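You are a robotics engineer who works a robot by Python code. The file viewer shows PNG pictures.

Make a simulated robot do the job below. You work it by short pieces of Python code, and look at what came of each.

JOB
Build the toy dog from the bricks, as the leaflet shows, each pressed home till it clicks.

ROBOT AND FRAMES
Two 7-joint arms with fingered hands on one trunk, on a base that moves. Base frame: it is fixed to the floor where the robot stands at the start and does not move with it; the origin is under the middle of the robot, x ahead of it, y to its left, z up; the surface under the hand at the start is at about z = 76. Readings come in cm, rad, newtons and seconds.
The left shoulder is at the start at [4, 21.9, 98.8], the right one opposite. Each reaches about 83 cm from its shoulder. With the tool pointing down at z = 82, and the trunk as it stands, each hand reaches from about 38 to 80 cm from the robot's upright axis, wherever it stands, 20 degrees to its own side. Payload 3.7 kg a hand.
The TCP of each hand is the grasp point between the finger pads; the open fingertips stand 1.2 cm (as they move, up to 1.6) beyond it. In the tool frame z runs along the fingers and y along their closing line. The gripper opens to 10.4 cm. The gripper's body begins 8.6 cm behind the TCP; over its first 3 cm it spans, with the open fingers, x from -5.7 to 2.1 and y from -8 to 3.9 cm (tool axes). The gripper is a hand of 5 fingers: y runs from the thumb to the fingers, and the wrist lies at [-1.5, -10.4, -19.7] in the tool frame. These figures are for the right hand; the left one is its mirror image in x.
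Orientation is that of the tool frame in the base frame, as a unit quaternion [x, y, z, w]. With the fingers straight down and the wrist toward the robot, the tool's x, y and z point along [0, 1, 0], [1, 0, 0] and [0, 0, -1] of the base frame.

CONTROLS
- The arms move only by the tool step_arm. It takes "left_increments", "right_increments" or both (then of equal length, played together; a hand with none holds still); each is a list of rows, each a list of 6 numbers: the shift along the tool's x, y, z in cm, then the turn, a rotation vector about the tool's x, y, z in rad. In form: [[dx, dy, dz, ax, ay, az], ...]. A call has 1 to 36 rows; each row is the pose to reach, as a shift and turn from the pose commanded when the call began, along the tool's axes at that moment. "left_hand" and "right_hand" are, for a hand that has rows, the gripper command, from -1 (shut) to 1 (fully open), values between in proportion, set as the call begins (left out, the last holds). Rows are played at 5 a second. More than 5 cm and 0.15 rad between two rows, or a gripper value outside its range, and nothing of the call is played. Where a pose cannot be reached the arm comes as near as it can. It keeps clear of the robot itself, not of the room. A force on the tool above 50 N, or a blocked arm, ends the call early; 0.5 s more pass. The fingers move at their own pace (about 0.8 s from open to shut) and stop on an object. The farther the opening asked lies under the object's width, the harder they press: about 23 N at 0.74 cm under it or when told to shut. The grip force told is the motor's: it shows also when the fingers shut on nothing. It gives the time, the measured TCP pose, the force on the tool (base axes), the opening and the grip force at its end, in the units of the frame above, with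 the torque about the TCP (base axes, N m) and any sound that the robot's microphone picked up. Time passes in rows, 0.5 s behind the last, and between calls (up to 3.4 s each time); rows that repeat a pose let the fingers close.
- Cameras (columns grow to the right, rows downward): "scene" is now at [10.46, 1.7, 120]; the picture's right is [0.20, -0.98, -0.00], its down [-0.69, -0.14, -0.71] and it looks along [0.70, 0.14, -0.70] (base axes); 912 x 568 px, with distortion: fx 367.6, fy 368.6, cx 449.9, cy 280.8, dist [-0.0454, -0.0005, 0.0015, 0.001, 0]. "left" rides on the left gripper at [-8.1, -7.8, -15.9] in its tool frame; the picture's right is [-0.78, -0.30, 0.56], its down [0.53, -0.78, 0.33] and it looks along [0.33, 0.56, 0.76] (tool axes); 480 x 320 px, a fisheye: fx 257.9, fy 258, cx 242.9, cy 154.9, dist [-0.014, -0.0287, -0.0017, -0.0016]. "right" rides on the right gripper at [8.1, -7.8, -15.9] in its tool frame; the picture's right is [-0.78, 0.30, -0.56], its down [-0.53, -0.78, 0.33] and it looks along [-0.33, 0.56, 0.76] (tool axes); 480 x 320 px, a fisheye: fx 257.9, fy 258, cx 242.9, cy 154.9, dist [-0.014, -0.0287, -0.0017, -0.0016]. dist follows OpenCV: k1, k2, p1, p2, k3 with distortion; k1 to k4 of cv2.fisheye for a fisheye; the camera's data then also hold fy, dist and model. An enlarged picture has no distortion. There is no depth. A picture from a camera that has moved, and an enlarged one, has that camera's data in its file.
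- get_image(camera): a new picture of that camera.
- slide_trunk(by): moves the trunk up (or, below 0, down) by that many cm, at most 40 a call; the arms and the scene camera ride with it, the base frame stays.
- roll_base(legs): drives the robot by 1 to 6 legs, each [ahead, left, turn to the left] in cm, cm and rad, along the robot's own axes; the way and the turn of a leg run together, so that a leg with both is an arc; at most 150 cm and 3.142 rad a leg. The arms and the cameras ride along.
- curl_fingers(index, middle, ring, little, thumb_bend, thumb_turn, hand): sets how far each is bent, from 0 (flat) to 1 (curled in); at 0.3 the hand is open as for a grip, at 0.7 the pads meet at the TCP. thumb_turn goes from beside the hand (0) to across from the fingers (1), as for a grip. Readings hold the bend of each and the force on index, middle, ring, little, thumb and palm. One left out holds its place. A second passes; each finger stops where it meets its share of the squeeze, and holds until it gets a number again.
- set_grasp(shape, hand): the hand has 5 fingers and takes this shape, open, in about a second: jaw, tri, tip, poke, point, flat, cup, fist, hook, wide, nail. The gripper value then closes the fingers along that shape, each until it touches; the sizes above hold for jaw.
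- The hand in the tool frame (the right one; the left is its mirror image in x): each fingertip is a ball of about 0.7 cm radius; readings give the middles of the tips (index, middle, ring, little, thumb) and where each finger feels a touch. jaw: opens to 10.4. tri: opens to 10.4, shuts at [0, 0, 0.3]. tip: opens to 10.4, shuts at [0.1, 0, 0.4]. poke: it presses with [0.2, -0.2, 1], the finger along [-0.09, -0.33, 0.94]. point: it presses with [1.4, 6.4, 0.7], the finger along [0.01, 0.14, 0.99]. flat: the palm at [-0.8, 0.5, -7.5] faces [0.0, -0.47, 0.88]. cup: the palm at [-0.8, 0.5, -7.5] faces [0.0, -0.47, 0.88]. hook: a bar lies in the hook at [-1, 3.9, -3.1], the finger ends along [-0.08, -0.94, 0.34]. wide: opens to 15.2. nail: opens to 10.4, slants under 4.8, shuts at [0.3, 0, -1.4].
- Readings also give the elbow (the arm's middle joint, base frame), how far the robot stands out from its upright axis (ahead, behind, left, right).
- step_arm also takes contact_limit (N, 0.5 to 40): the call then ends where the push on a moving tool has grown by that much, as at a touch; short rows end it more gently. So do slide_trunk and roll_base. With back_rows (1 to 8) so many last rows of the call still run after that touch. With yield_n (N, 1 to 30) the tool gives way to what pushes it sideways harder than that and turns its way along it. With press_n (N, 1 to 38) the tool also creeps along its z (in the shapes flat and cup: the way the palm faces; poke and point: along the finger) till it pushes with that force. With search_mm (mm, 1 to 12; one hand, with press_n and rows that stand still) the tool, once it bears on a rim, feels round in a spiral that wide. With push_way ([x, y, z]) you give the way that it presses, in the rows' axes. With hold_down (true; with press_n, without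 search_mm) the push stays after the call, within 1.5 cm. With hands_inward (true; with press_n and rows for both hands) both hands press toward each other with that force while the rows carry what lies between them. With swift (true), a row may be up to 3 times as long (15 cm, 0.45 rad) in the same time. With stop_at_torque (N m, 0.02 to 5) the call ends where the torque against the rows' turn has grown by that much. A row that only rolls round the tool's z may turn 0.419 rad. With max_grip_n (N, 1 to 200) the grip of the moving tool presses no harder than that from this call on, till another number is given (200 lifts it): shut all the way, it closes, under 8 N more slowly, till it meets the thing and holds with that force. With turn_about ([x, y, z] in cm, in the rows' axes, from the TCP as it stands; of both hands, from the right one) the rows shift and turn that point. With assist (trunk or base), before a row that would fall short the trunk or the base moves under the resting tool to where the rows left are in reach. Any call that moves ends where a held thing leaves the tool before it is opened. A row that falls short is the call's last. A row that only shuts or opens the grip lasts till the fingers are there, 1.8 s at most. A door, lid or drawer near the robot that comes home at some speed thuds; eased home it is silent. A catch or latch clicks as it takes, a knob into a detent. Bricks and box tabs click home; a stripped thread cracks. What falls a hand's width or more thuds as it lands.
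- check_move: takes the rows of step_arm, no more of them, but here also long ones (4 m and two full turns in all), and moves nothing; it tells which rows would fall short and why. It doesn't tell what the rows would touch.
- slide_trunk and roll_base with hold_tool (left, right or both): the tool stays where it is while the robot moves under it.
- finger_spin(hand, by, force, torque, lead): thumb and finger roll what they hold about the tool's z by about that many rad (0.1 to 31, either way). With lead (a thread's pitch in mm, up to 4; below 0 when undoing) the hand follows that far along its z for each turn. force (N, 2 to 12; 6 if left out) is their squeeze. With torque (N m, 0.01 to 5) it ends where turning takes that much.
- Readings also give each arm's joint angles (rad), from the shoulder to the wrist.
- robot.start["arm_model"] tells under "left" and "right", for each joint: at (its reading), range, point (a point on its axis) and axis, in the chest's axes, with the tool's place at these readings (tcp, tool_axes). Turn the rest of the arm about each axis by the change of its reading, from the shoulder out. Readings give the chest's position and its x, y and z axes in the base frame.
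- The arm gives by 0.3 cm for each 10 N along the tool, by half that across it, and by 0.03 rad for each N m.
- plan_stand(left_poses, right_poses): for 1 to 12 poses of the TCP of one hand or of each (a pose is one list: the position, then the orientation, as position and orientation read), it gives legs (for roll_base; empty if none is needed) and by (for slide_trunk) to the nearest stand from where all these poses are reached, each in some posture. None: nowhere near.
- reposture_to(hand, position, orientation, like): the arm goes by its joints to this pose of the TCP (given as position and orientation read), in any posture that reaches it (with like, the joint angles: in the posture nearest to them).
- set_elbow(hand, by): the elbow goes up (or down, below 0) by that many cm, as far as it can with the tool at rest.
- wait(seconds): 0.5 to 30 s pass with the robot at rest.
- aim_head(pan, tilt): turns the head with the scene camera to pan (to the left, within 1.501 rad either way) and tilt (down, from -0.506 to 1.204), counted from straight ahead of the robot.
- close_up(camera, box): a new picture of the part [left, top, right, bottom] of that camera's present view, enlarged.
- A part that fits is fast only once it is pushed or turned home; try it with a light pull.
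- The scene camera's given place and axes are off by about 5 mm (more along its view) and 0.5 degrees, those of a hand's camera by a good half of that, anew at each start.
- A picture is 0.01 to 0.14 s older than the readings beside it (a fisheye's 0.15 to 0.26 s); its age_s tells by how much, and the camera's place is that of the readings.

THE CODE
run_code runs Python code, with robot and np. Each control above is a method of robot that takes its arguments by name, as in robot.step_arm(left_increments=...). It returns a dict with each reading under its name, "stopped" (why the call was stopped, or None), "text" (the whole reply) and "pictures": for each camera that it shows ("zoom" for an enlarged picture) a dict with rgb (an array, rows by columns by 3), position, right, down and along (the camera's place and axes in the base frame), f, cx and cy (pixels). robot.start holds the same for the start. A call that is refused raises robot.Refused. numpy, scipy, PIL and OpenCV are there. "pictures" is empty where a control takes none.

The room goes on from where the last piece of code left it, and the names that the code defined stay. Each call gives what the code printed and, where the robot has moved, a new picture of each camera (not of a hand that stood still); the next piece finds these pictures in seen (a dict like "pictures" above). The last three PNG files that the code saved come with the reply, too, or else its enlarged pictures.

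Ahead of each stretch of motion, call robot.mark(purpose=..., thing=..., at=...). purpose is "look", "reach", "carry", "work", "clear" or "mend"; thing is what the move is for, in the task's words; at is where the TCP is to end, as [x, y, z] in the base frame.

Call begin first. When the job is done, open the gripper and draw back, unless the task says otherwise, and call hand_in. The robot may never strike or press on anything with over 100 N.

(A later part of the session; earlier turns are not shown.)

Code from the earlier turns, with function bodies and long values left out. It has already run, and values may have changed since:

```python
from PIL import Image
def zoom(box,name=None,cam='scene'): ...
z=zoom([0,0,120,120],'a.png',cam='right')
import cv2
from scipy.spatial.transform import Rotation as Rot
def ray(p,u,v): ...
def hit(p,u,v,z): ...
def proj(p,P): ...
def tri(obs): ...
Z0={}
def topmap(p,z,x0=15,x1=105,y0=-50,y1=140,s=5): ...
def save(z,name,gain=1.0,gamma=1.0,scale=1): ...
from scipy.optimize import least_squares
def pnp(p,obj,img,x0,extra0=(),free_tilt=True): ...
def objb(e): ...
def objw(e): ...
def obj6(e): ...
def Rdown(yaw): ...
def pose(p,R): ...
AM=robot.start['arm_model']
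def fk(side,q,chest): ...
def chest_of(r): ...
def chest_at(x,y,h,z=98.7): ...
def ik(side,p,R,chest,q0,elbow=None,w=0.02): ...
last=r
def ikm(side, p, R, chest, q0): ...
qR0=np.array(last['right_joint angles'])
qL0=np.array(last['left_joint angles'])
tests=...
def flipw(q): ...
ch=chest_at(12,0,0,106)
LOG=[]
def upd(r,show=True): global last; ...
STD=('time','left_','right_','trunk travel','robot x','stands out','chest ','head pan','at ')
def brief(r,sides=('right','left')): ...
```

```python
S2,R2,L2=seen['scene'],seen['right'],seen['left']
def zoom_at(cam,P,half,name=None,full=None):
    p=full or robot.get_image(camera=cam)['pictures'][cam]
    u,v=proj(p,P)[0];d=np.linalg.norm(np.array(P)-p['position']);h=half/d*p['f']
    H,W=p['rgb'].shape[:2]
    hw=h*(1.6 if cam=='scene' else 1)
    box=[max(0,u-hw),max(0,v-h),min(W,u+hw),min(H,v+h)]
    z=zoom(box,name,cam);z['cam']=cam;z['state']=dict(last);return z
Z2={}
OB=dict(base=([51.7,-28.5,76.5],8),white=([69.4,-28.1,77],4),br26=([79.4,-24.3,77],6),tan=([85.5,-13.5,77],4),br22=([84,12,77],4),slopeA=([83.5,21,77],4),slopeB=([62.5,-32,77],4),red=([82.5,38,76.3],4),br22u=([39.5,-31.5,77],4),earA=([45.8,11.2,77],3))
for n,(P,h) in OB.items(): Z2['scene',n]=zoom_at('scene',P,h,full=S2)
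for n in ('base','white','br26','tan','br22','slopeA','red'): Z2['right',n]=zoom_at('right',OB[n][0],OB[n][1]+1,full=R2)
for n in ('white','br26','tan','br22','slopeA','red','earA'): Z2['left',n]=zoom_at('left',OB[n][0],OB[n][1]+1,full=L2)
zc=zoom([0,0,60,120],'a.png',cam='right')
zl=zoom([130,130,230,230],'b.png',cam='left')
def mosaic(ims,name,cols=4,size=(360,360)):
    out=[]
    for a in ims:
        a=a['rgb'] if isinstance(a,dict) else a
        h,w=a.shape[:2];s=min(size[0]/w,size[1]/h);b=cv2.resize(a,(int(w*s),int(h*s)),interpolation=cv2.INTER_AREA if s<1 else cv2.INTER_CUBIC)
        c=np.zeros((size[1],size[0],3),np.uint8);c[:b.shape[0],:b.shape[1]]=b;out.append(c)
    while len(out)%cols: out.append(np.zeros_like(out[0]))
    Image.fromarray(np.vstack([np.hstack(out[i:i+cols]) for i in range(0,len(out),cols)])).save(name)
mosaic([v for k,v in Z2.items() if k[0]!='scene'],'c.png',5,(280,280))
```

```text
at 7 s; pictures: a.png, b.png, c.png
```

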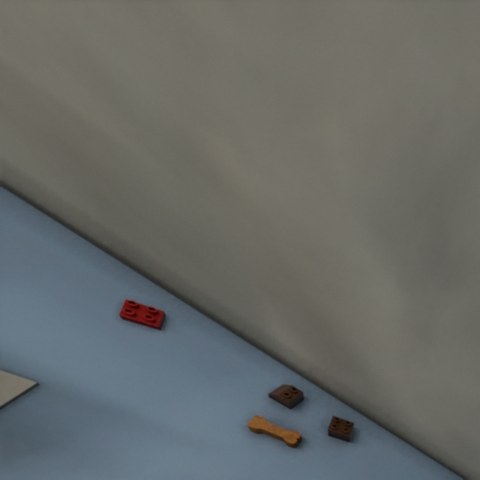

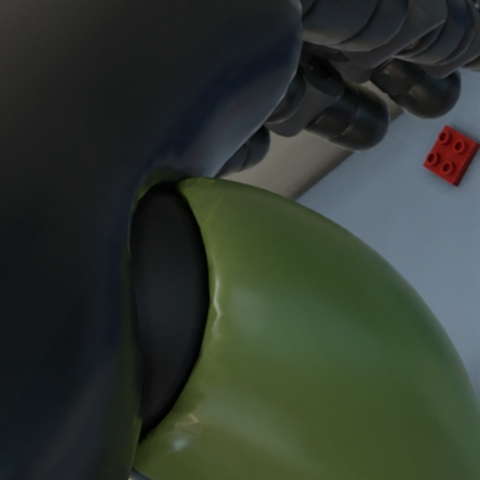

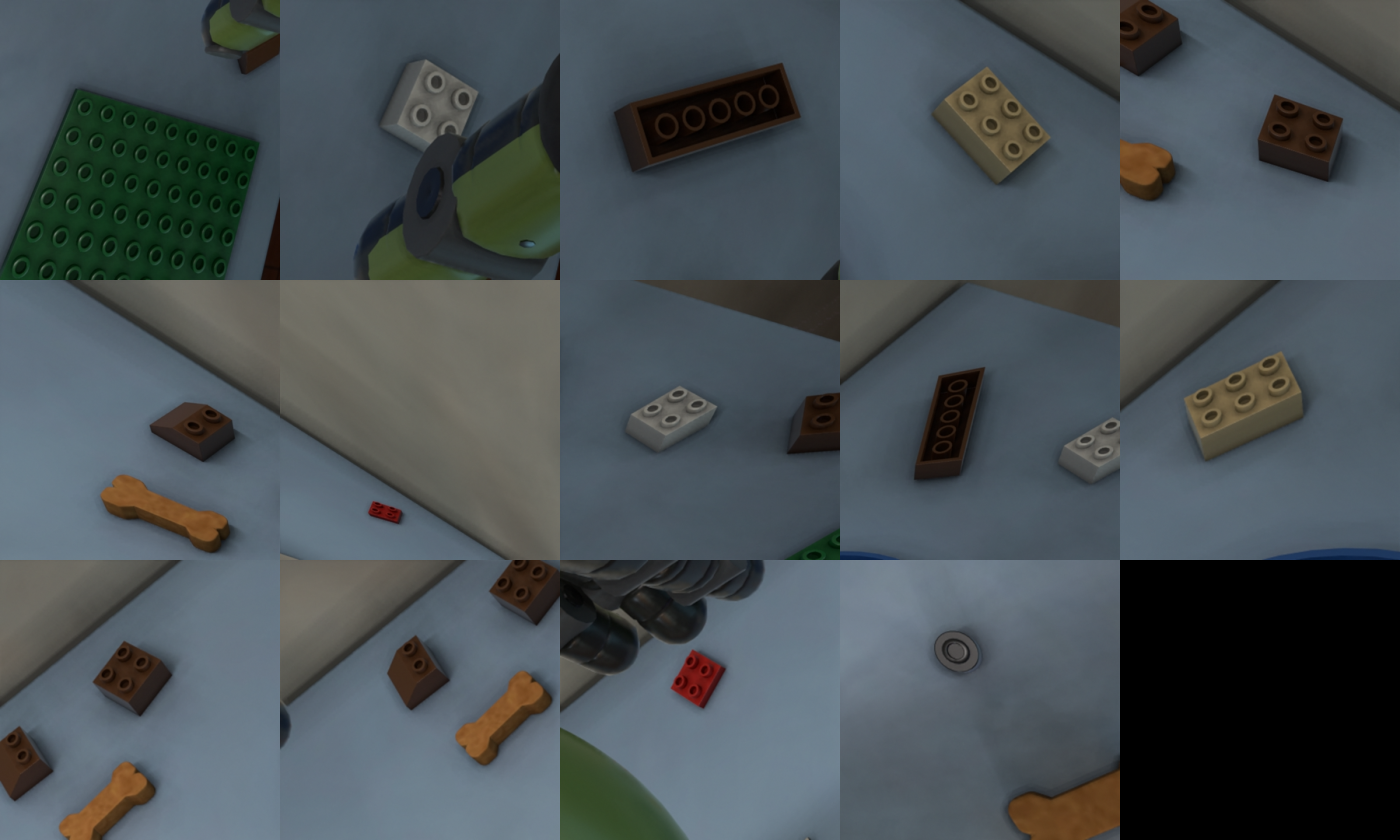

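```python
src='''
import numpy as np, cv2
from scipy.spatial.transform import Rotation as Rot
from scipy.optimize import least_squares
from scipy.ndimage import map_coordinates
SR,SI,SH=0.48,0.30,0.45
class Model:
    def __init__(s,nx,ny,h,kind='box',under=True,lip=0.6):
        s.nx,s.ny,s.h,s.kind=nx,ny,h,kind
        a,b=nx*0.8-0.01,ny*0.8-0.01; s.a,s.b=a,b
        P=[];T=[];K=[]
        def seg(p,q,k=0,step=0.2):
            p=np.array(p,float);q=np.array(q,float);L=np.linalg.norm(q-p);n=max(2,int(L/step))
            for t in (np.arange(n)+.5)/n: P.append(p+(q-p)*t);T.append((q-p)/L);K.append(k)
        def circ(c,r,k,n=14):
            for t in np.arange(n)*2*np.pi/n:
                P.append(np.array(c)+[r*np.cos(t),r*np.sin(t),0]);T.append([-np.sin(t),np.cos(t),0]);K.append(k)
        s.studs=[((i-(nx-1)/2)*1.6,(j-(ny-1)/2)*1.6) for i in range(nx) for j in range(ny)]
        s.planes=[([1,0,0],a),([-1,0,0],a),([0,1,0],b),([0,-1,0],b),([0,0,1],h),([0,0,-1],0)]
        if kind=='round':
            circ([0,0,h],a,0,28);circ([0,0,0],a,0,28)
            s.planes=[([np.cos(t),np.sin(t),0],a*0.99) for t in np.arange(32)*np.pi/16]+s.planes[4:]
        else:
            prof=[(-a,0),(a,0),(a,h),(-a,h)]
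            if kind=='slope':   # studs at -x, slope falls toward +x
                prof=[(-a,0),(a,0),(a,lip),(0,h),(-a,h)]
                s.studs=[t for t in s.studs if t[0]<0]
                n=np.array([h-lip,0,a]);n/=np.linalg.norm(n);s.planes.append((n,n@[0,0,h]))
            for i,(x,z) in enumerate(prof):
                x2,z2=prof[(i+1)%len(prof)]
                seg([x,-b,z],[x,b,z])
                for y in(-b,b): seg([x,y,z],[x2,y,z2])
            if under:
                w=0.28
                c=[(-a+w,-b+w),(a-w,-b+w),(a-w,b-w),(-a+w,b-w)]
                for i in range(4): seg(list(c[i])+[0],list(c[(i+1)%4])+[0],3)
                for i in range(nx-1):
                    for j in range(ny-1):
                        cc=[(i-(nx-2)/2)*1.6,(j-(ny-2)/2)*1.6,0];circ(cc,0.65,4);circ(cc,0.48,5)
        for x,y in s.studs: circ([x,y,h+SH],SR,1);circ([x,y,h+SH],SI,2,10)
        s.P=np.array(P);s.T=np.array(T,float);s.K=np.array(K)
        s.N=np.array([p[0] for p in s.planes],float);s.D=np.array([p[1] for p in s.planes],float)
    def blocked(s,P,c):
        # P, c in the local frame: does the body or a stud hide P from c
        d=c-P;d/=np.linalg.norm(d,axis=1)[:,None]
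        den=d@s.N.T;num=(s.D-0.004)-P@s.N.T
        with np.errstate(divide='ignore',invalid='ignore'): t=num/den
        t0=np.where(den<0,t,-1e9).max(1);t1=np.where(den>0,t,1e9).min(1)
        bl=(t1>np.maximum(t0,0)+0.02)
        for x,y in s.studs:
            o=P[:,:2]-[x,y];A=(d[:,:2]**2).sum(1)+1e-12;B=(o*d[:,:2]).sum(1);C=(o**2).sum(1)-(SR-0.01)**2
            disc=B*B-A*C;ok=disc>0;sq=np.sqrt(np.maximum(disc,0))
            with np.errstate(divide='ignore',invalid='ignore'):
                za=(s.h-P[:,2])/d[:,2];zb=(s.h+SH-0.01-P[:,2])/d[:,2]
            a0=np.maximum.reduce([(-B-sq)/A,np.minimum(za,zb),np.zeros(len(P))]);a1=np.minimum((-B+sq)/A,np.maximum(za,zb))
            bl|=ok&(a1>a0+0.02)
        return bl
def camR(p): return np.array([p['right'],p['down'],p['along']],float).T
def pproj(p,P):
    Q=(P-p['position'])@camR(p)
    return np.c_[Q[:,0]/Q[:,2]*p['f']+p['cx'],Q[:,1]/Q[:,2]*p['f']+p['cy']]
def grads(p,sig):
    g=p.setdefault('_g',{})
    if sig not in g:
        a=np.sqrt(p['rgb'].astype(np.float32)/255.+0.004);a=cv2.GaussianBlur(a,(0,0),sig)
        if len(g)>3: g.clear()
        g[sig]=(cv2.Sobel(a,cv2.CV_32F,1,0,ksize=3)/8*sig,cv2.Sobel(a,cv2.CV_32F,0,1,ksize=3)/8*sig)
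    return g[sig]
def samp(p,sig,uv,n):
    gx,gy=grads(p,sig);sh=uv.shape[:-1]
    u=uv[...,0].astype(np.float32).reshape(-1,sh[-1]);v=uv[...,1].astype(np.float32).reshape(-1,sh[-1])
    a=cv2.remap(gx,u,v,cv2.INTER_LINEAR).reshape(sh+(3,));b=cv2.remap(gy,u,v,cv2.INTER_LINEAR).reshape(sh+(3,))
    return np.sqrt(((a*n[...,0:1]+b*n[...,1:2])**2).mean(-1))
def vis(p,m,R,t,occ=(),sel=None):
    c=R.inv().apply(p['position']-t);k=~m.blocked(m.P,c)
    if sel is not None: k&=sel(m.P,m.K)
    W=R.apply(m.P)+t
    for (m2,R2,t2) in occ:
        k&=~m2.blocked(R2.inv().apply(W-t2),R2.inv().apply(p['position']-t2))
    uv=pproj(p,W);H,Wd=p['rgb'].shape[:2]
    k&=(uv[:,0]>3)&(uv[:,0]<Wd-4)&(uv[:,1]>3)&(uv[:,1]<H-4)
    idx=np.where(k)[0];W=W[idx];uv=uv[idx]
    tt=pproj(p,W+0.01*R.apply(m.T[idx]).reshape(-1,3))-uv;tt/=np.linalg.norm(tt,axis=1)[:,None]+1e-12
    return idx,uv,np.c_[-tt[:,1],tt[:,0]]
def ppc(p,t): return p['f']/((t-p['position'])@np.array(p['along']))
def coarse(p,m,R,t,rng=1.5,yaws=(0,),occ=(),sel=None):
    s=ppc(p,t);step=max(1.5,0.07*s);sig=round(float(step*0.9),1)
    g=np.arange(-rng*s,rng*s+1e-6,step);D=np.array(np.meshgrid(g,g)).reshape(2,-1).T
    best=None
    for y in yaws:
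        Ry=Rot.from_rotvec([0,0,y])*R
        idx,uv,n=vis(p,m,Ry,t,occ,sel)
        if len(idx)>400: k=np.random.RandomState(0).choice(len(idx),400,replace=False);uv=uv[k];n=n[k]
        sc=np.sqrt(np.minimum(samp(p,sig,uv[None]+D[:,None],n[None]),0.04)).mean(1)
        i=sc.argmax()
        if best is None or sc[i]>best[0]: best=(sc[i],Ry,D[i])
    sc,Ry,d=best
    return Ry,t+camR(p)@np.r_[d/s,0],sc
def corr(p,m,R,t,rad,occ=(),sel=None,thr=0.004):
    s=ppc(p,t);idx,uv,n=vis(p,m,R,t,occ,sel)
    if len(idx)==0: return np.zeros((0,3)),np.zeros((0,2)),np.zeros((0,2))
    r=max(2.5,rad*s);o=np.linspace(-r,r,25);sig=round(float(max(1.0,min(2.0,0.02*s))),1)
    g=samp(p,sig,uv[:,None]+o[None,:,None]*n[:,None],n[:,None])
    pk=(g[:,1:-1]>=g[:,:-2])&(g[:,1:-1]>=g[:,2:])
    sc=np.where(pk,np.sqrt(g[:,1:-1])*np.exp(-0.5*(o[1:-1]/r/0.7)**2),0);j=sc.argmax(1)+1;ii=np.arange(len(j))
    a,b,c=g[ii,j-1],g[ii,j],g[ii,j+1];off=o[j]+(o[1]-o[0])*np.clip(0.5*(a-c)/(a-2*b+c-1e-12),-.5,.5)
    ok=(sc.max(1)>0)&(b>thr)
    return m.P[idx[ok]],(uv+off[:,None]*n)[ok],n[ok]
def refine(views,m,R,t,wt=(0,0,0),wr=(0,0,0),rads=(0.14,0.09,0.06,0.05),occ=(),sel=None,prior=None):
    R0,t0=prior or (R,t);wt=np.array(wt,float);wr=np.array(wr,float)
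    for rad in rads:
        C=[(p,)+corr(p,m,R,t,rad,occ,sel) for p in views]
        def res(x,pr=True):
            Rx=Rot.from_rotvec(x[3:])*R;tx=t+x[:3]
            e=[((pproj(p,Rx.apply(P).reshape(-1,3)+tx)-uv)*n).sum(1)/ppc(p,t) for p,P,uv,n in C if len(P)]
            e=np.concatenate(e)
            if not pr: return e
            e=np.sign(e)*np.sqrt(2*0.015**2*np.log1p((e/0.015)**2/2))
            return np.r_[e,wt*(tx-t0),wr*(Rx*R0.inv()).as_rotvec(),1e-3*x]
        s=least_squares(res,np.zeros(6));e=res(s.x,False)
        R=Rot.from_rotvec(s.x[3:])*R;t=t+s.x[:3]
    return R,t,dict(n=len(e),inl=int((np.abs(e)<0.025).sum()),med=float(np.median(np.abs(e))))
def draw(p,items,scale=1,gain=1.3,gamma=0.7,occ=True):
    a=(np.clip((p['rgb']/255.)**gamma*gain,0,1)*255).astype(np.uint8)
    if scale!=1: a=cv2.resize(a,None,fx=scale,fy=scale,interpolation=cv2.INTER_CUBIC)
    cols=[(255,0,0),(0,255,255),(255,255,0),(255,0,255)]
    for i,(m,R,t) in enumerate(items):
        idx,uv,n=vis(p,m,R,t,[it for j,it in enumerate(items) if j!=i] if occ else ())
        for (u,v) in (uv+0.5)*scale-0.5: cv2.circle(a,(int(u*16),int(v*16)),16,cols[i%4],-1,cv2.LINE_AA,4)
    return a
'''
open('fitlib.py','w').write(src);exec(src)
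MOD=dict(base=Model(9,6,0.6,under=False),b22=Model(2,2,1.92),b26=Model(6,2,1.92),b23=Model(3,2,1.92),slope=Model(2,2,1.92,'slope'),p22=Model(2,2,0.64),p12=Model(1,2,0.64),ear=Model(1,1,1.92,'round'))
def Rz(a): return Rot.from_rotvec([0,0,a])
FL=Rot.from_rotvec([np.pi,0,0])
ZT=75.9
W={'base':('base',Rz(-1.51),np.array([51.7,-28.5,ZT])),'white':('b22',Rz(-0.04),np.array([69.4,-28.1,ZT])),'br26':('b26',Rz(-0.79)*FL,np.array([79.4,-24.3,ZT+2.37])),
 'tan':('b23',Rz(-1.57),np.array([85.5,-13.5,ZT])),'br22':('b22',Rz(0.4),np.array([84,12,ZT])),'slopeA':('slope',Rz(1.7),np.array([83.5,21,ZT])),'slopeB':('slope',Rz(-2.4),np.array([62.5,-32,ZT])),
 'red':('p22',Rz(0.4),np.array([82.5,38,ZT])),'br22u':('b22',Rz(0.7)*FL,np.array([39.5,-31.5,ZT+2.37])),'earA':('ear',Rz(0),np.array([45.8,11.2,ZT]))}
FIT={};ims=[]
for (cam,n),p in Z2.items():
    if cam!='scene': continue
    mn,R,t=W[n];m=MOD[mn]
    yaws=[0] if n in('earA',) else (np.arange(-.06,.07,.02) if n in('base','white','br26') else np.arange(-.8,.8,.05))
    R,t,sc=coarse(p,m,R,t,1.3 if n=='base' else 2.0,yaws)
    R,t,inf=refine([p],m,R,t,wt=(0,0,1),wr=(30,30,0));FIT[cam,n]=(R,t)
    print(n,t,np.round(R.as_euler('zyx')[::-1],3),inf);ims.append(draw(p,[(m,R,t)]))
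mosaic(ims,'a.png',3,(520,326))
```

```text
base [ 51.68 -28.    75.76] [-0.   -0.   -1.51] {'n': 1649, 'inl': 1414, 'med': 0.011223364173309354}
white [ 69.46 -27.61  75.68] [-0.    0.   -0.05] {'n': 205, 'inl': 170, 'med': 0.012809181288796306}
br26 [ 79.52 -23.79  77.95] [ 3.14 -0.    0.79] {'n': 474, 'inl': 426, 'med': 0.011709532708571328}
tan [ 85.55 -13.01  75.6 ] [-0.    0.   -1.86] {'n': 272, 'inl': 240, 'med': 0.012987931648338693}
br22 [84.06 12.47 75.62] [-0.    0.    0.39] {'n': 193, 'inl': 153, 'med': 0.014822602158762112}
slopeA [83.52 21.2  75.82] [0.   0.   1.64] {'n': 156, 'inl': 122, 'med': 0.01190725259856344}
slopeB [ 62.64 -31.85  75.87] [-0.   -0.   -2.34] {'n': 153, 'inl': 103, 'med': 0.0193185120140239}
red [82.28 38.53 75.49] [-0.    0.    0.58] {'n': 169, 'inl': 119, 'med': 0.01330723143157666}
br22u [ 39.66 -31.    78.12] [-3.14 -0.   -0.81] {'n': 194, 'inl': 133, 'med': 0.017066652107292583}
earA [45.71 11.57 75.65] [ 0.   -0.    0.43] {'n': 66, 'inl': 63, 'med': 0.006874789879271153}
at 7 s; pictures: a.png
```

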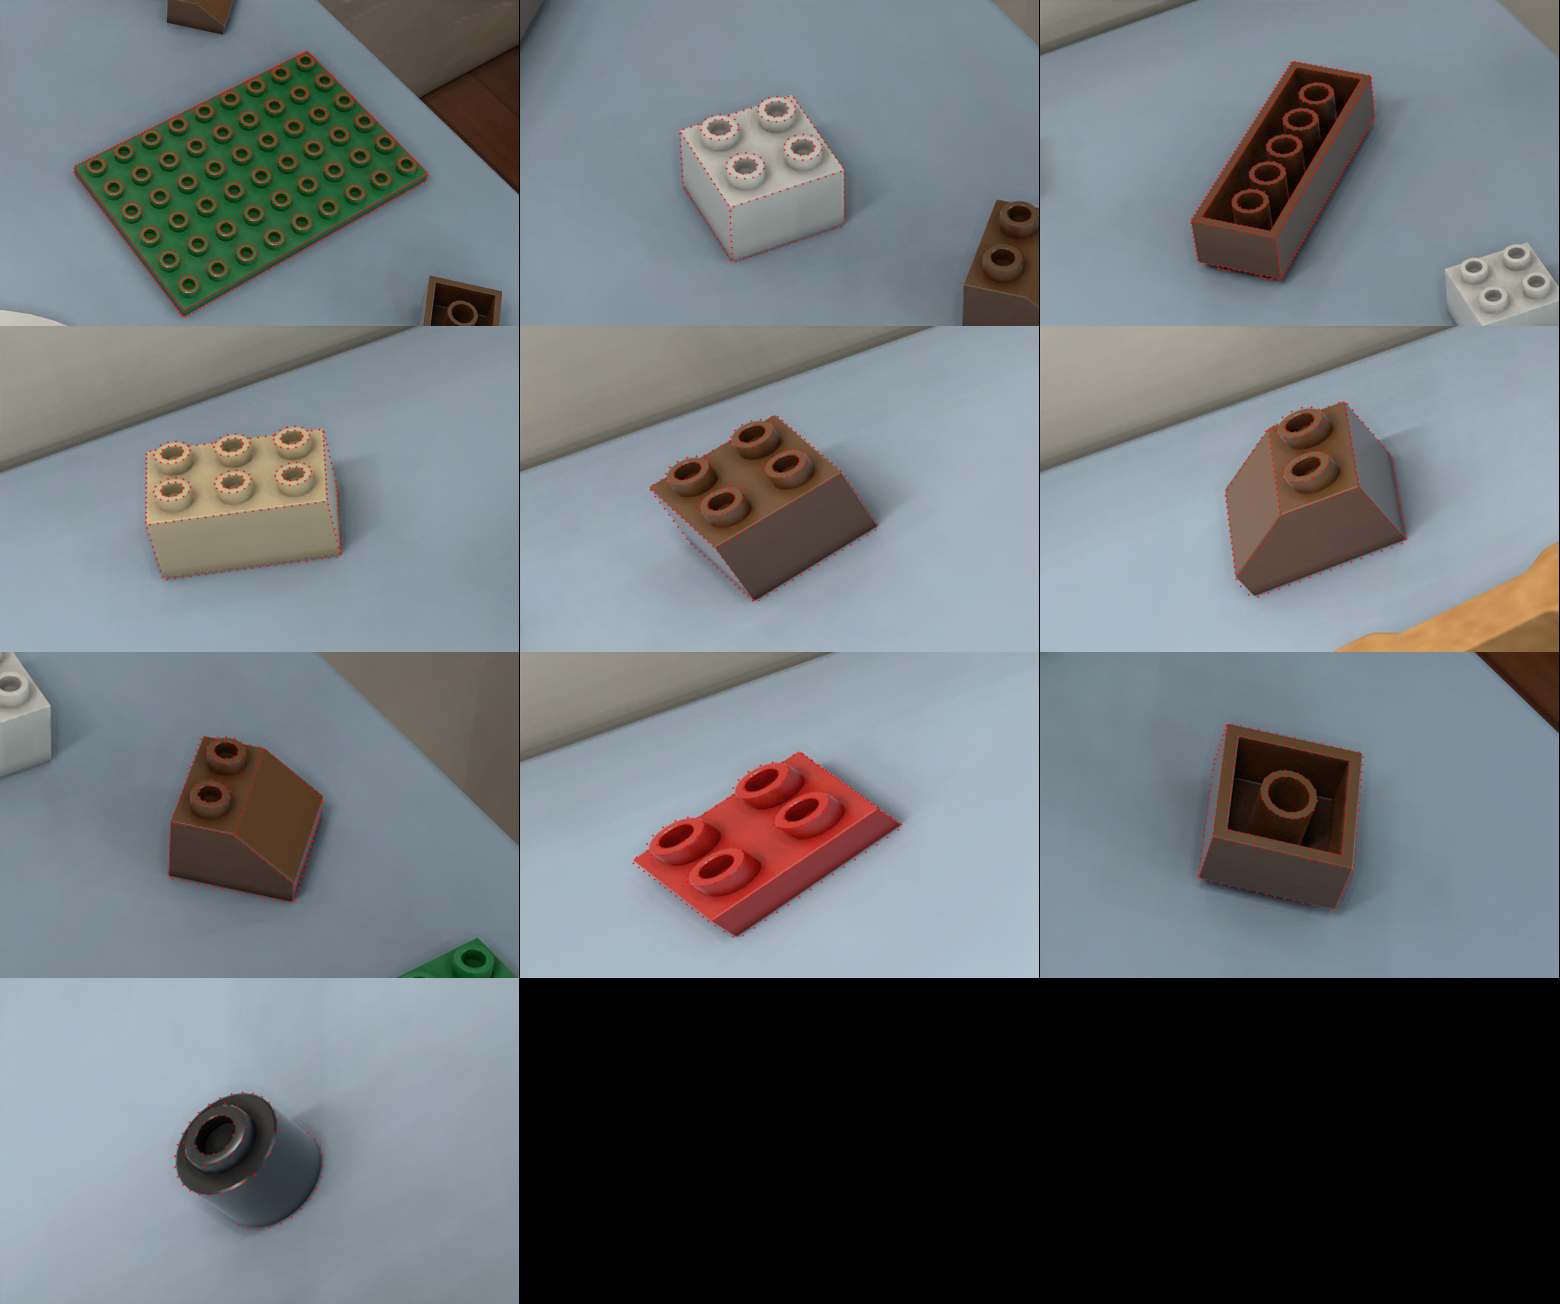

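```python
for n in W: W[n]=(W[n][0],)+FIT['scene',n]
OBS=[]  # (cam, snapshot id, object key, picture, local pts, uv)
def keypts(m):
    return np.array([[x,y,z] for x in(-m.a,m.a) for y in(-m.b,m.b) for z in (0,m.h)])
def slim(p): return {k:v for k,v in p.items() if k not in('rgb','_g')}
def addobs(cam,snap,n,p_raw,p_used,R,t):
    m=MOD[W[n][0]];K=keypts(m);OBS.append((cam,snap,n,slim(p_raw),K,pproj(p_used,R.apply(K)+t)))
ims=[]
for (cam,n),p in Z2.items():
    if cam=='scene': addobs(cam,2,n,p,p,*FIT[cam,n]);continue
    if (cam,n) in [('right','red'),('right','white')]: continue
    mn,R,t=W[n];m=MOD[mn]
    R,t,sc=coarse(p,m,R,t,1.2 if n=='base' else 1.8,[0])
    R,t,inf=refine([p],m,R,t,wt=(0,0,1),wr=(10,10,0));addobs(cam,2,n,p,p,R,t)
    print(cam,n,t,np.round(R.as_euler('zyx')[::-1],3),inf);ims.append(draw(p,[(m,R,t)]))
mosaic(ims,'a.png',4,(360,360));ims=[]
for n,p in Z0.items():
    if n not in W: continue
    mn,R,t=W[n];m=MOD[mn]
    R,t,sc=coarse(p,m,R,t,0.9,[0])
    R,t,inf=refine([p],m,R,t,wt=(0,0,1),wr=(10,10,0));addobs('scene',0,n,p,p,R,t)
    print('s0',n,t,np.round(R.as_euler('zyx')[::-1],3),inf);ims.append(draw(p,[(m,R,t)]))
mosaic(ims,'b.png',3,(460,290))
```

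```text
right base [ 51.19 -28.36  75.54] [ 0.   -0.   -1.51] {'n': 1041, 'inl': 819, 'med': 0.012453079891221736}
right br26 [ 80.28 -24.05  78.54] [-3.13 -0.01  0.79] {'n': 421, 'inl': 203, 'med': 0.025567591988116915}
right tan [ 86.36 -13.42  76.3 ] [ 0.01  0.   -1.87] {'n': 276, 'inl': 148, 'med': 0.022458867145877123}
right br22 [85.07 11.59 76.75] [-0.    0.    0.39] {'n': 178, 'inl': 92, 'med': 0.02417617603035553}
right slopeA [84.71 20.19 77.05] [0.   0.   1.65] {'n': 150, 'inl': 74, 'med': 0.025439631856200705}
left white [ 70.75 -28.82  76.11] [-0.   -0.   -0.06] {'n': 205, 'inl': 117, 'med': 0.020742443705900455}
left br26 [ 80.91 -25.07  78.36] [ 3.13 -0.    0.8 ] {'n': 469, 'inl': 209, 'med': 0.028037931626726437}
left tan [ 86.99 -14.07  76.16] [-0.   -0.   -1.87] {'n': 219, 'inl': 119, 'med': 0.021351121633486115}
left br22 [85.45 11.42 76.16] [0.   0.   0.38] {'n': 153, 'inl': 75, 'med': 0.026113882058058473}
left slopeA [85.19 20.29 76.51] [ 0.   -0.    1.62] {'n': 171, 'inl': 97, 'med': 0.02086184902639169}
left red [83.62 37.49 75.98] [-0.    0.    0.58] {'n': 146, 'inl': 69, 'med': 0.02581416665190725}
left earA [47.04 10.71 76.27] [ 0.   -0.    0.07] {'n': 63, 'inl': 56, 'med': 0.011389767608838192}
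s0 base [ 51.75 -28.53  75.8 ] [-0.01 -0.   -1.51] {'n': 1613, 'inl': 1397, 'med': 0.011874260872600566}
s0 white [ 69.66 -28.22  75.71] [-0.    0.   -0.05] {'n': 201, 'inl': 156, 'med': 0.012461928765986858}
s0 slopeB [ 62.72 -32.41  75.91] [-0.    0.   -2.36] {'n': 148, 'inl': 111, 'med': 0.01045827936266515}
s0 br26 [ 79.8  -24.39  78.01] [3.13 0.   0.79] {'n': 478, 'inl': 468, 'med': 0.007632305229401612}
s0 tan [ 85.83 -13.56  75.68] [-0.   -0.   -1.86] {'n': 271, 'inl': 245, 'med': 0.009172656489237808}
s0 br22u [ 39.76 -31.61  78.02] [ 3.14 -0.   -0.81] {'n': 187, 'inl': 140, 'med': 0.010303661261357651}
s0 br22 [84.3  12.02 75.68] [-0.    0.    0.39] {'n': 195, 'inl': 167, 'med': 0.011920533381458027}
s0 red [82.48 38.14 75.56] [-0.    0.    0.58] {'n': 167, 'inl': 147, 'med': 0.01363139891179854}
s0 earA [45.72 11.11 75.69] [ 0.   -0.   -0.53] {'n': 63, 'inl': 56, 'med': 0.006832262034434303}
at 7 s; pictures: a.png, b.png
```

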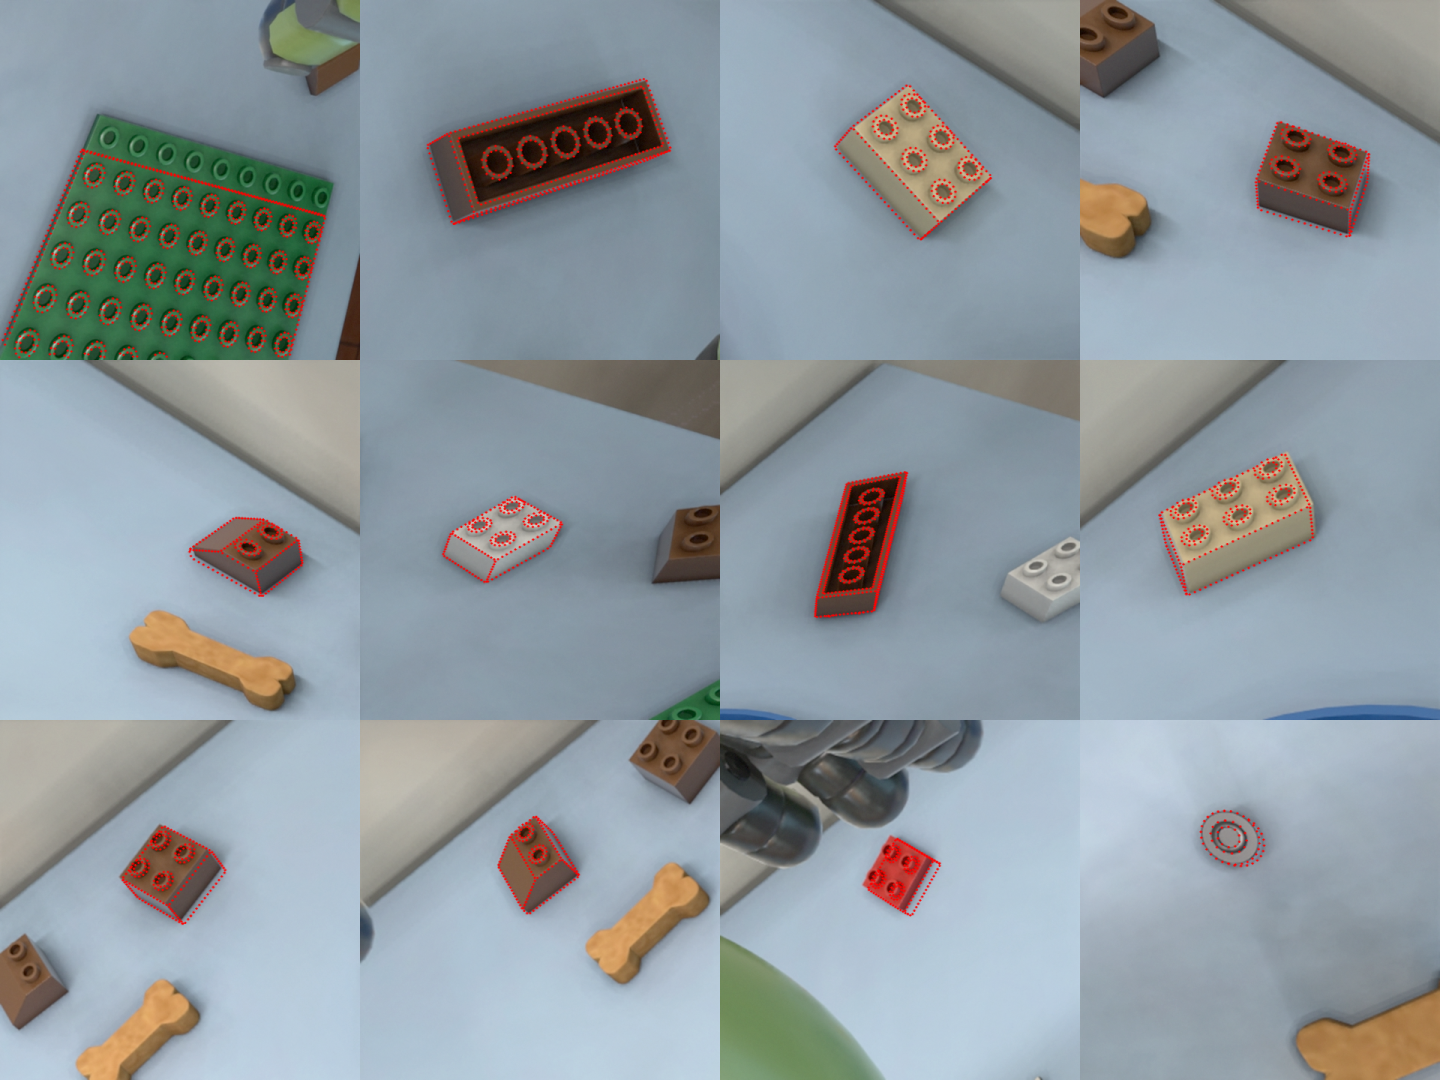

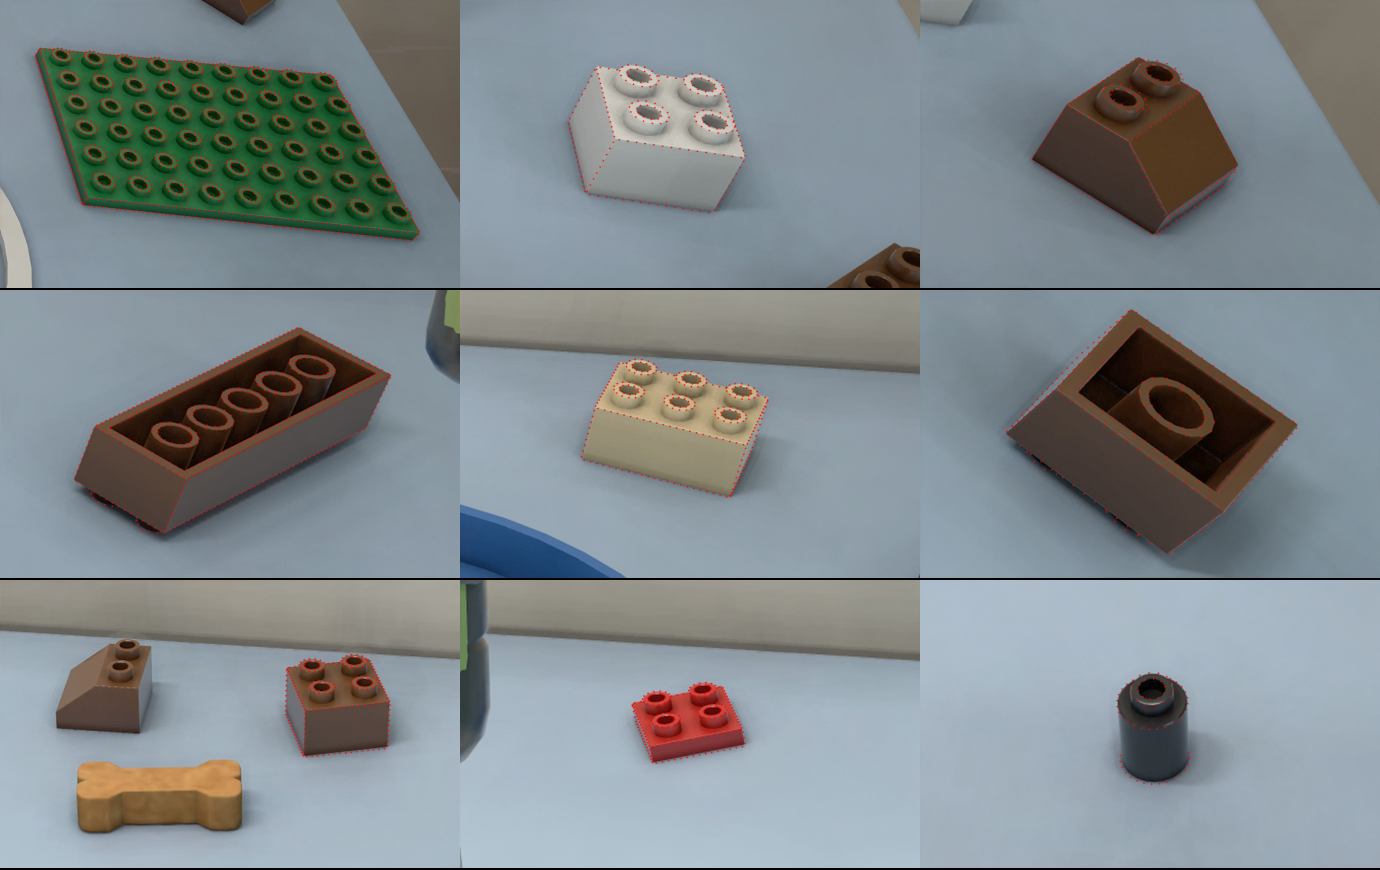

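```python
CAL={c:np.zeros(6) for c in('scene','right','left')}
def corrcam(p,x):
    q=dict(p);R=camR(p);u,s_,vt=np.linalg.svd(R);R=u@vt
    q['position']=np.array(p['position'],float)+R@x[:3];R2=R@Rot.from_rotvec(x[3:]).as_matrix()
    q['right'],q['down'],q['along']=R2.T;return q
def cc(p,cam=None): 
    return corrcam(p,CAL[cam or p['cam']])
def BA(verbose=True,zprior=(76.0,0.5)):
    global ZT
    names=sorted({o[2] for o in OBS});snaps=sorted({(o[0],o[1]) for o in OBS});cams=list(CAL)
    x0=np.r_[np.concatenate([CAL[c] for c in cams]),ZT,np.zeros(3*len(names)),np.zeros(6*len(snaps))]
    def getpose(x,n):
        i=19+3*names.index(n);mn,R,t=W[n];up=R.apply([0,0,1])[2]>0
        a=R.apply([1,0,0]);yaw=np.arctan2(a[1],a[0])+x[i+2]
        return (Rz(yaw) if up else Rz(yaw)*FL),np.array([t[0]+x[i],t[1]+x[i+1],x[18]+(0 if up else MOD[mn].h+SH)])
    def res(x,det=False):
        e=[];P={n:getpose(x,n) for n in names};d=[]
        for cam,sn,n,p,K,uv in OBS:
            j=19+3*len(names)+6*snaps.index((cam,sn));i=6*cams.index(cam)
            q=corrcam(p,x[i:i+6]+x[j:j+6]);R,t=P[n]
            if W[n][0]=='ear':
                c=np.array([[0,0,1.92]]);r=(pproj(q,c+t)-uv[1::2].mean(0))/ppc(q,t)/0.03
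            else: r=(pproj(q,R.apply(K)+t)-uv)/ppc(q,t)/0.06
            e.append(r.ravel());d.append((cam,sn,n,np.round(r.mean(0)*0.06,2)))
        if det: return d,P
        pr=[x[0:6]/[.5,.5,.8,.009,.009,.009],x[6:12]/[.3,.3,.4,.005,.005,.005],x[12:18]/[.3,.3,.4,.005,.005,.005],[(x[18]-zprior[0])/zprior[1]],x[19:19+3*len(names)]*1e-2,
            (x[19+3*len(names):].reshape(-1,6)/[.05,.05,.05,.0012,.0012,.0012]).ravel()]
        return np.concatenate(e+pr)
    s=least_squares(res,x0,loss='soft_l1',f_scale=2.0,x_scale='jac');x=s.x
    for i,c in enumerate(cams): CAL[c]=x[6*i:6*i+6]
    ZT=x[18];d,P=res(x,True)
    for n in names: W[n]=(W[n][0],)+P[n]
    sd=np.sqrt(np.diag(np.linalg.inv(s.jac.T@s.jac)))
    if verbose:
        for i,c in enumerate(cams): print(c,np.round(CAL[c][:3],2),np.round(CAL[c][3:]*1000,1),'sd',np.round(sd[6*i:6*i+3],2),np.round(sd[6*i+3:6*i+6]*1000,1))
        print('ZT',round(ZT,2),round(sd[18],2),'worst',sorted(d,key=lambda a:-np.abs(a[3]).max())[:4])
def yawof(R): a=R.apply([1,0,0]);return float(np.arctan2(a[1],a[0]))
OBS=[o for o in OBS if not(o[0]=='right' and o[2]=='base')]
p=Z2['right','base'];R,t,inf=refine([p],MOD['base'],W['base'][1],np.array([51.19+1.6,-28.36+0.1,75.54]),wt=(0,0,1),wr=(10,10,0));print(t,inf);addobs('right',2,'base',p,p,R,t)
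BA()
VIEWS=[(cam,2,n,p) for (cam,n),p in Z2.items() if (cam,n) not in [('right','red'),('right','white')]]+[('scene',0,n,p) for n,p in Z0.items() if n in W]
def refit_all():
    global OBS
    keep=[o for o in OBS if (o[0],o[1],o[2]) not in [(v[0],v[1],v[2]) for v in VIEWS]];OBS=keep
    for cam,sn,n,p in VIEWS:
        q=cc(p,cam);mn,R,t=W[n];m=MOD[mn]
        R,t,sc=coarse(q,m,R,t,0.3,[0]);R,t,inf=refine([q],m,R,t,wt=(0,0,1),wr=(30,30,0));addobs(cam,sn,n,p,q,R,t)
refit_all();BA()
for n in W: print(n,W[n][2],round(np.degrees(yawof(W[n][1])),1))
```

```text
[ 52.78 -28.29  75.51] {'n': 1418, 'inl': 1105, 'med': 0.012675622333114148}
scene [ 0.2  -0.72  0.45] [0.2 0.3 5.8] sd [0.11 0.18 0.2 ] [1.3 2.5 2.5]
right [-0.    0.12 -0.37] [-3.6  2.3 -6. ] sd [0.2  0.17 0.22] [2.6 2.6 2.8]
left [ 0.27  0.32 -0.07] [-3.6 -4.4  5.2] sd [0.18 0.2  0.21] [2.9 2.2 2.9]
ZT 75.94 0.24 worst [('left', 2, 'slopeA', array([0.07, 0.08])), ('right', 2, 'br22', array([-0.06,  0.03])), ('left', 2, 'tan', array([ 0.06, -0.01])), ('scene', 2, 'slopeA', array([-0.04, -0.05]))]
scene [ 0.2  -0.85  0.39] [-0.8  0.   7.7] sd [0.11 0.19 0.2 ] [1.3 2.4 2.4]
right [ 0.01  0.17 -0.39] [-2.6  2.9 -5.1] sd [0.2  0.17 0.21] [2.5 2.5 2.7]
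left [0.04 0.4  0.16] [-2.2 -0.1  4. ] sd [0.17 0.2  0.21] [2.8 2.1 2.8]
ZT 75.94 0.24 worst [('scene', 2, 'base', array([-0.01, -0.  ])), ('scene', 2, 'br26', array([-0.01, -0.  ])), ('scene', 2, 'tan', array([0.  , 0.01])), ('scene', 2, 'slopeB', array([ 0.01, -0.  ]))]
base [ 52.36 -28.53  75.94] -86.8
white [ 70.11 -28.24  75.94] -3.4
br26 [ 80.11 -24.45  78.31] -45.6
tan [ 86.29 -13.74  75.94] -107.2
br22 [85.14 11.81 75.94] 22.1
slopeA [84.98 20.68 75.94] 93.2
slopeB [ 63.39 -32.53  75.94] -134.9
red [83.51 37.95 75.94] 32.9
br22u [ 40.28 -31.45  78.31] 45.9
earA [46.64 11.11 75.94] 24.5
at 7 s; pictures: none, as the robot has not moved
```

```python
S2c=cc(S2,'scene')
print('floor corner',hit(S2c,595,254,0),'wall foot',hit(S2c,540,279,0),'right wall foot',hit(S2c,645,285,0))
for zz in(0,20,45): print('stand',zz,hit(S2c,638,422,zz),hit(S2c,665,402,zz),hit(S2c,660,446,zz))
for uv in[(897,3),(755,225)]: print(ray(S2c,*uv))
print('table',[hit(S2c,*uv,ZT) for uv in[(424,177),(618,367),(0,338),(360,553)]])
print('spindle',tri([(S2c,307,266),(cc(R2,'right'),96,176),(cc(L2,'left'),381,101)]))
print('leaf foot',hit(S2c,82,390,ZT),hit(S2c,109,494,ZT))
print('dark',hit(cc(z,'right'),5,152,76.5),hit(cc(z,'right'),14,165,76.5))
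def cur(side): return np.array(last[side+'_position'],float),Rot.from_quat(last[side+'_orientation'])
from scipy.interpolate import CubicSpline,PchipInterpolator
from scipy.spatial.transform import Slerp
def path(side,wps,vmax=3.2,wmax=0.12,n=None,start=None,nmin=2):
    p0,R0=start or cur(side)
    P=np.array([p0]+[w[0] for w in wps],float);Rs=Rot.concatenate([R0]+[w[1] for w in wps])
    d=np.array([max(np.linalg.norm(P[i+1]-P[i])/vmax,(Rs[i].inv()*Rs[i+1]).magnitude()/wmax,1e-3) for i in range(len(P)-1)])
    s=np.r_[0,np.cumsum(d)];f=PchipInterpolator(s,P);sl=Slerp(s,Rs)
    if n is None: n=max(nmin,int(np.ceil(s[-1]+1.5)))
    # trapezoid timing
    v=np.minimum(1,np.minimum(np.arange(1,n+1)/2.0,np.arange(n,0,-1)/2.5));u=np.clip(np.cumsum(v)/v.sum()*s[-1],0,s[-1])
    return [(f(x),sl(x)) for x in u]
def rows_of(side,poses,start=None):
    p0,R0=start or cur(side)
    return [np.r_[R0.inv().apply(p-p0),(R0.inv()*R).as_rotvec()].tolist() for p,R in poses]
def gv(w): return float(np.clip(w/10.4*2-1,-1,1))
def go(right=None,left=None,rw=None,lw=None,vmax=3.2,wmax=0.12,check=False,show=True,**kw):
    Ps={s:w for s,w in(('right',right),('left',left)) if w is not None}
    n=max(len(path(s,w,vmax,wmax)) for s,w in Ps.items());a={}
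    n=min(n,36)
    for s,w in Ps.items(): a[s+'_increments']=rows_of(s,path(s,w,vmax,wmax,n))
    if check:
        r=robot.check_move(**a);print(n,'rows;',r['text']);return r
    if rw is not None:a['right_hand']=gv(rw)
    if lw is not None:a['left_hand']=gv(lw)
    r=upd(robot.step_arm(**a,**kw),False)
    if show: brief(r,tuple(Ps))
    return r
ch=chest_of(last)
for yw,p in[(86.6,[68,-28,90]),(86.6,[70.1,-28.2,84]),(86.6,[70.1,-28.2,78])]:
    q,e,mg,pts=ikm('right',np.array(p),Rdown(np.radians(yw)),ch,flipw(qR0));print(q,e,mg,pts[3],pts[5])
go(right=[([68,-28,90],Rdown(1.51))],check=True)
```

```text
floor corner [ 100.   -128.39    0.  ] wall foot [100.15 -94.38   0.  ] right wall foot [  73.78 -134.41    0.  ]
stand 0 [ 30.91 -83.22   0.  ] [ 31.13 -97.33   0.  ] [ 21.41 -83.54   0.  ]
stand 20 [ 29.5  -70.78  20.  ] [ 29.68 -82.65  20.  ] [ 21.49 -71.05  20.  ]
stand 45 [ 27.73 -55.22  45.  ] [ 27.87 -64.31  45.  ] [ 21.6  -55.43  45.  ]
(array([ 21.96,  -4.44, 126.6 ]), array([ 0.25, -0.96, -0.1 ]))
(array([ 21.96,  -4.44, 126.6 ]), array([ 0.2 , -0.85, -0.49]))
table [array([ 93.56, -36.47,  75.94]), array([ 33.11, -39.75,  75.94]), array([88.04, 49.99, 75.94]), array([30.14,  2.94, 75.94])]
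spindle (array([67.31, -3.54, 85.28]), [np.float64(0.1861559324403123), np.float64(0.11689887889309705), np.float64(0.17316448030930418)])
leaf foot [69.08 34.31 75.94] [50.65 29.67 75.94]
dark [75.29 49.94 76.5 ] [74.52 48.5  76.5 ]
[ 1.58  0.77 -1.44  0.98  2.12 -1.51 -1.29] 5.115132951177458e-05 0.4980941038255473 [ 39.99 -42.51 106.39] [ 68.88 -38.52 109.72]
[ 1.43  0.67 -1.3   0.81  2.   -1.51 -1.4 ] 5.477859219258544e-05 0.49843234635041966 [ 41.68 -40.08 102.63] [ 70.98 -38.72 103.72]
[ 1.25  0.62 -1.07  0.75  1.81 -1.51 -1.46] 8.921253229937648e-05 0.5019986516878483 [ 41.63 -38.77  98.19] [ 70.98 -38.72  97.72]
15 rows; right hand would fall short: row 7, 8, 9, 10, 11, 12, 13, 14, 15 (row 7: joint 7 at its end (1 is at the shoulder); short by 1.4 cm and 0.105 rad; another posture of the arm reaches the last pose; with assist the robot looks for a place from which the rows are in reach)
right fingertips at the last pose, as now bent (base frame): [[67.6, -22.1, 89.9], [69.3, -22.1, 89.8], [71.0, -22.2, 90.2], [72.5, -22.5, 92.1], [67.5, -33.8, 90.0]]
at 7 s; pictures: scene
```

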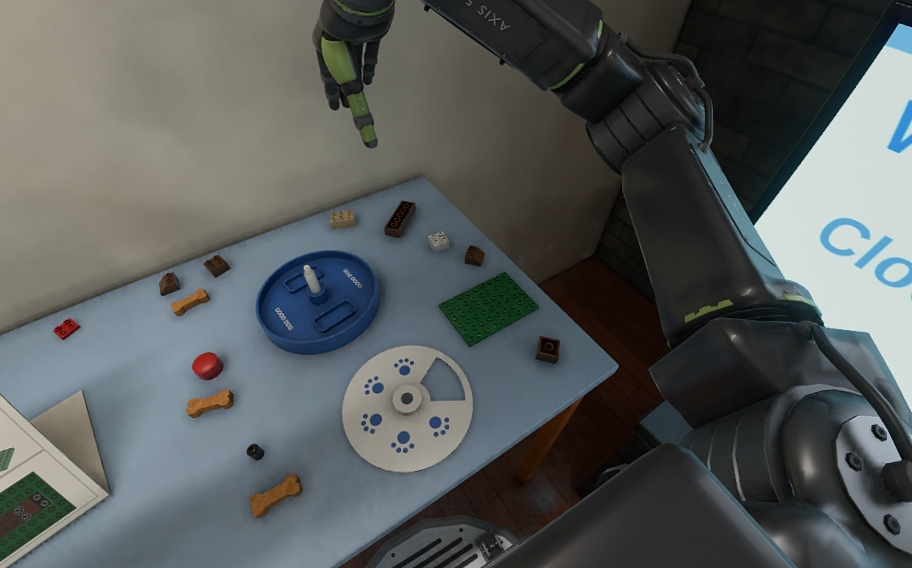

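```python
def jpath(side,q0,q1,ch,n=11):
    out=[]
    for s in np.linspace(0,1,n):
        t,R,pts=fk(side,q0+(q1-q0)*s,ch);out.append((t,R,pts))
    a,b=out[0][0],out[-1][0]
    dev=[np.linalg.norm(o[0]-(a+np.clip((o[0]-a)@(b-a)/((b-a)@(b-a)),0,1)*(b-a))) for o in out]
    return out,max(dev)
q0=np.array(last['right_joint angles'])
for yw,p in[(86.6,[68,-28,92]),(86.6,[64,-28,100]),(70,[66,-26,96])]:
    for qi in (flipw(qR0),np.array([1.5,.7,-1.4,1.0,-1.0,1.5,1.85])):
        q,e,mg,pts=ikm('right',np.array(p),Rdown(np.radians(yw)),ch,qi)
        out,dev=jpath('right',q0,q,ch)
        print(yw,p,q,round(e,2),round(mg,2),'dev',round(dev,1));print(np.array([o[0] for o in out[1:-1:2]]).round(0).tolist())
```

```text
86.6 [68, -28, 92] [ 1.67  0.76 -1.55  0.97  2.2  -1.51 -1.29] 0.0 0.5 dev 28.9
[[63.0, -6.0, 107.0], [63.0, 1.0, 122.0], [79.0, -12.0, 131.0], [89.0, -30.0, 113.0], [78.0, -31.0, 93.0]]
86.6 [68, -28, 92] [ 1.67  0.76 -1.55  0.97 -0.94  1.51  1.85] 0.0 0.5 dev 5.6
[[66.0, -14.0, 105.0], [69.0, -15.0, 102.0], [72.0, -18.0, 99.0], [72.0, -23.0, 95.0], [69.0, -27.0, 93.0]]
86.6 [64, -28, 100] [ 1.96  0.85 -1.78  1.13  2.37 -1.52 -1.19] 0.0 0.48 dev 29.4
[[62.0, -6.0, 107.0], [61.0, 1.0, 123.0], [76.0, -11.0, 134.0], [86.0, -29.0, 119.0], [74.0, -31.0, 101.0]]
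86.6 [64, -28, 100] [ 1.99  0.85 -1.84  1.13 -0.74  1.51  1.93] 0.0 0.5 dev 4.9
[[66.0, -14.0, 106.0], [67.0, -15.0, 104.0], [69.0, -19.0, 102.0], [68.0, -24.0, 100.0], [65.0, -27.0, 99.0]]
70 [66, -26, 96] [ 1.48  0.86 -1.07  1.29  1.85 -1.51 -0.76] 0.0 0.5 dev 29.9
[[63.0, -6.0, 108.0], [61.0, 0.0, 124.0], [73.0, -13.0, 136.0], [85.0, -28.0, 121.0], [76.0, -29.0, 99.0]]
70 [66, -26, 96] [ 1.67  0.9  -1.39  1.29 -1.12  1.38  2.33] 0.0 0.63 dev 5.8
[[66.0, -14.0, 106.0], [69.0, -15.0, 105.0], [71.0, -19.0, 103.0], [71.0, -24.0, 99.0], [68.0, -26.0, 96.0]]
at 7 s; pictures: none, as the robot has not moved
```

```python
from matplotlib.path import Path as MPath
```

```text
Traceback (most recent call last):
  File "code25", line 2, in <module>
    from matplotlib.path import Path as MPath
ModuleNotFoundError: No module named 'matplotlib'
at 7 s; pictures: none, as the robot has not moved
```

```python
CAMT={}
for s,p in(('right',R2),('left',L2)):
    P,R=cur(s);CAMT[s]=(R.inv().apply(p['position']-P),R.inv().as_matrix()@camR(p),slim(p))
def simcam(s,P,R):
    t,M,p=CAMT[s];q=dict(p);q['position']=P+R.apply(t);q['right'],q['down'],q['along']=(R.as_matrix()@M).T;return q
maskL=np.zeros((320,480),np.uint8)
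cv2.fillPoly(maskL,[np.array([(0,195),(50,185),(110,135),(150,103),(175,102),(215,115),(238,135),(200,158),(185,158),(175,170),(220,195),(237,232),(268,248),(285,272),(272,285),(240,275),(205,258),(155,228),(135,275),(115,297),(110,320),(0,320)])],1)
G=np.array([[x,y,77] for x in range(64,88,3) for y in range(45,110,4) if 0.967*x+0.253*y>77])
ch=chest_of(last);qL=np.array(last['left_joint angles'])
for yw,ro in[(0,0),(0,25),(0,40),(20,40),(50,0),(65,0),(50,-15),(40,-25)]:
    R=Rot.from_rotvec([np.radians(ro),0,0])*Rdown(np.radians(yw));P=np.array([72,22,108.])
    c=simcam('left',P,R);uv=proj(c,G).round().astype(int)
    ok=(uv[:,0]>5)&(uv[:,0]<475)&(uv[:,1]>5)&(uv[:,1]<315);v=ok.copy();v[ok]=maskL[uv[ok,1],uv[ok,0]]==0
    q,e,mg,pts=ikm('left',P,R,ch,qL)
    print(yw,ro,round(v.mean(),2),q,round(e,1),round(mg,2),c['position'],pts[3],pts[5])
```

```text
0 0 0.53 [ 1.91  0.65 -1.38  1.32  1.33 -1.51  0.65] 0.0 0.5 [ 64.26  13.89 124.09] [ 40.66  39.63 114.89] [ 61.55  23.51 127.72]
0 25 0.73 [ 2.15  0.48 -1.84  1.32  1.33 -1.51  0.63] 0.0 0.5 [ 64.26   7.85 119.15] [ 40.45  34.76 121.37] [ 61.55  15.03 126.51]
0 40 0.79 [ 2.24  0.34 -2.06  1.33  1.32 -1.51  0.63] 0.0 0.5 [ 64.26   5.45 115.11] [ 40.35  30.77 124.07] [ 61.55  10.48 124.08]
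20 40 0.82 [ 2.24  0.25 -2.14  1.33  1.24 -1.62  0.99] 0.0 0.39 [ 67.5    3.79 113.73] [ 40.9   28.23 124.37] [ 61.66   7.67 121.72]
50 0 0.24 [ 2.27  0.35 -2.11  1.14  1.62 -1.59  1.49] 0.0 0.42 [ 73.24  10.86 124.09] [ 39.82  31.1  124.61] [ 64.13  14.96 127.73]
65 0 0.72 [ 2.24  0.24 -2.17  0.99  1.67 -1.71  1.64] 0.0 0.3 [ 76.08  11.56 124.09] [ 40.99  27.79 124.39] [ 66.21  13.17 127.73]
50 -15 0.53 [ 2.25  0.47 -2.04  1.14  1.74 -1.51  1.48] 0.0 0.5 [ 73.24  15.41 126.42] [ 39.07  34.59 123.49] [ 64.13  20.31 128.88]
40 -25 0.6 [ 2.06  0.64 -1.65  1.22  1.59 -1.51  1.38] 0.0 0.5 [ 71.29  18.66 127.31] [ 39.37  39.43 118.16] [ 63.02  25.3  128.23]
at 7 s; pictures: none, as the robot has not moved
```

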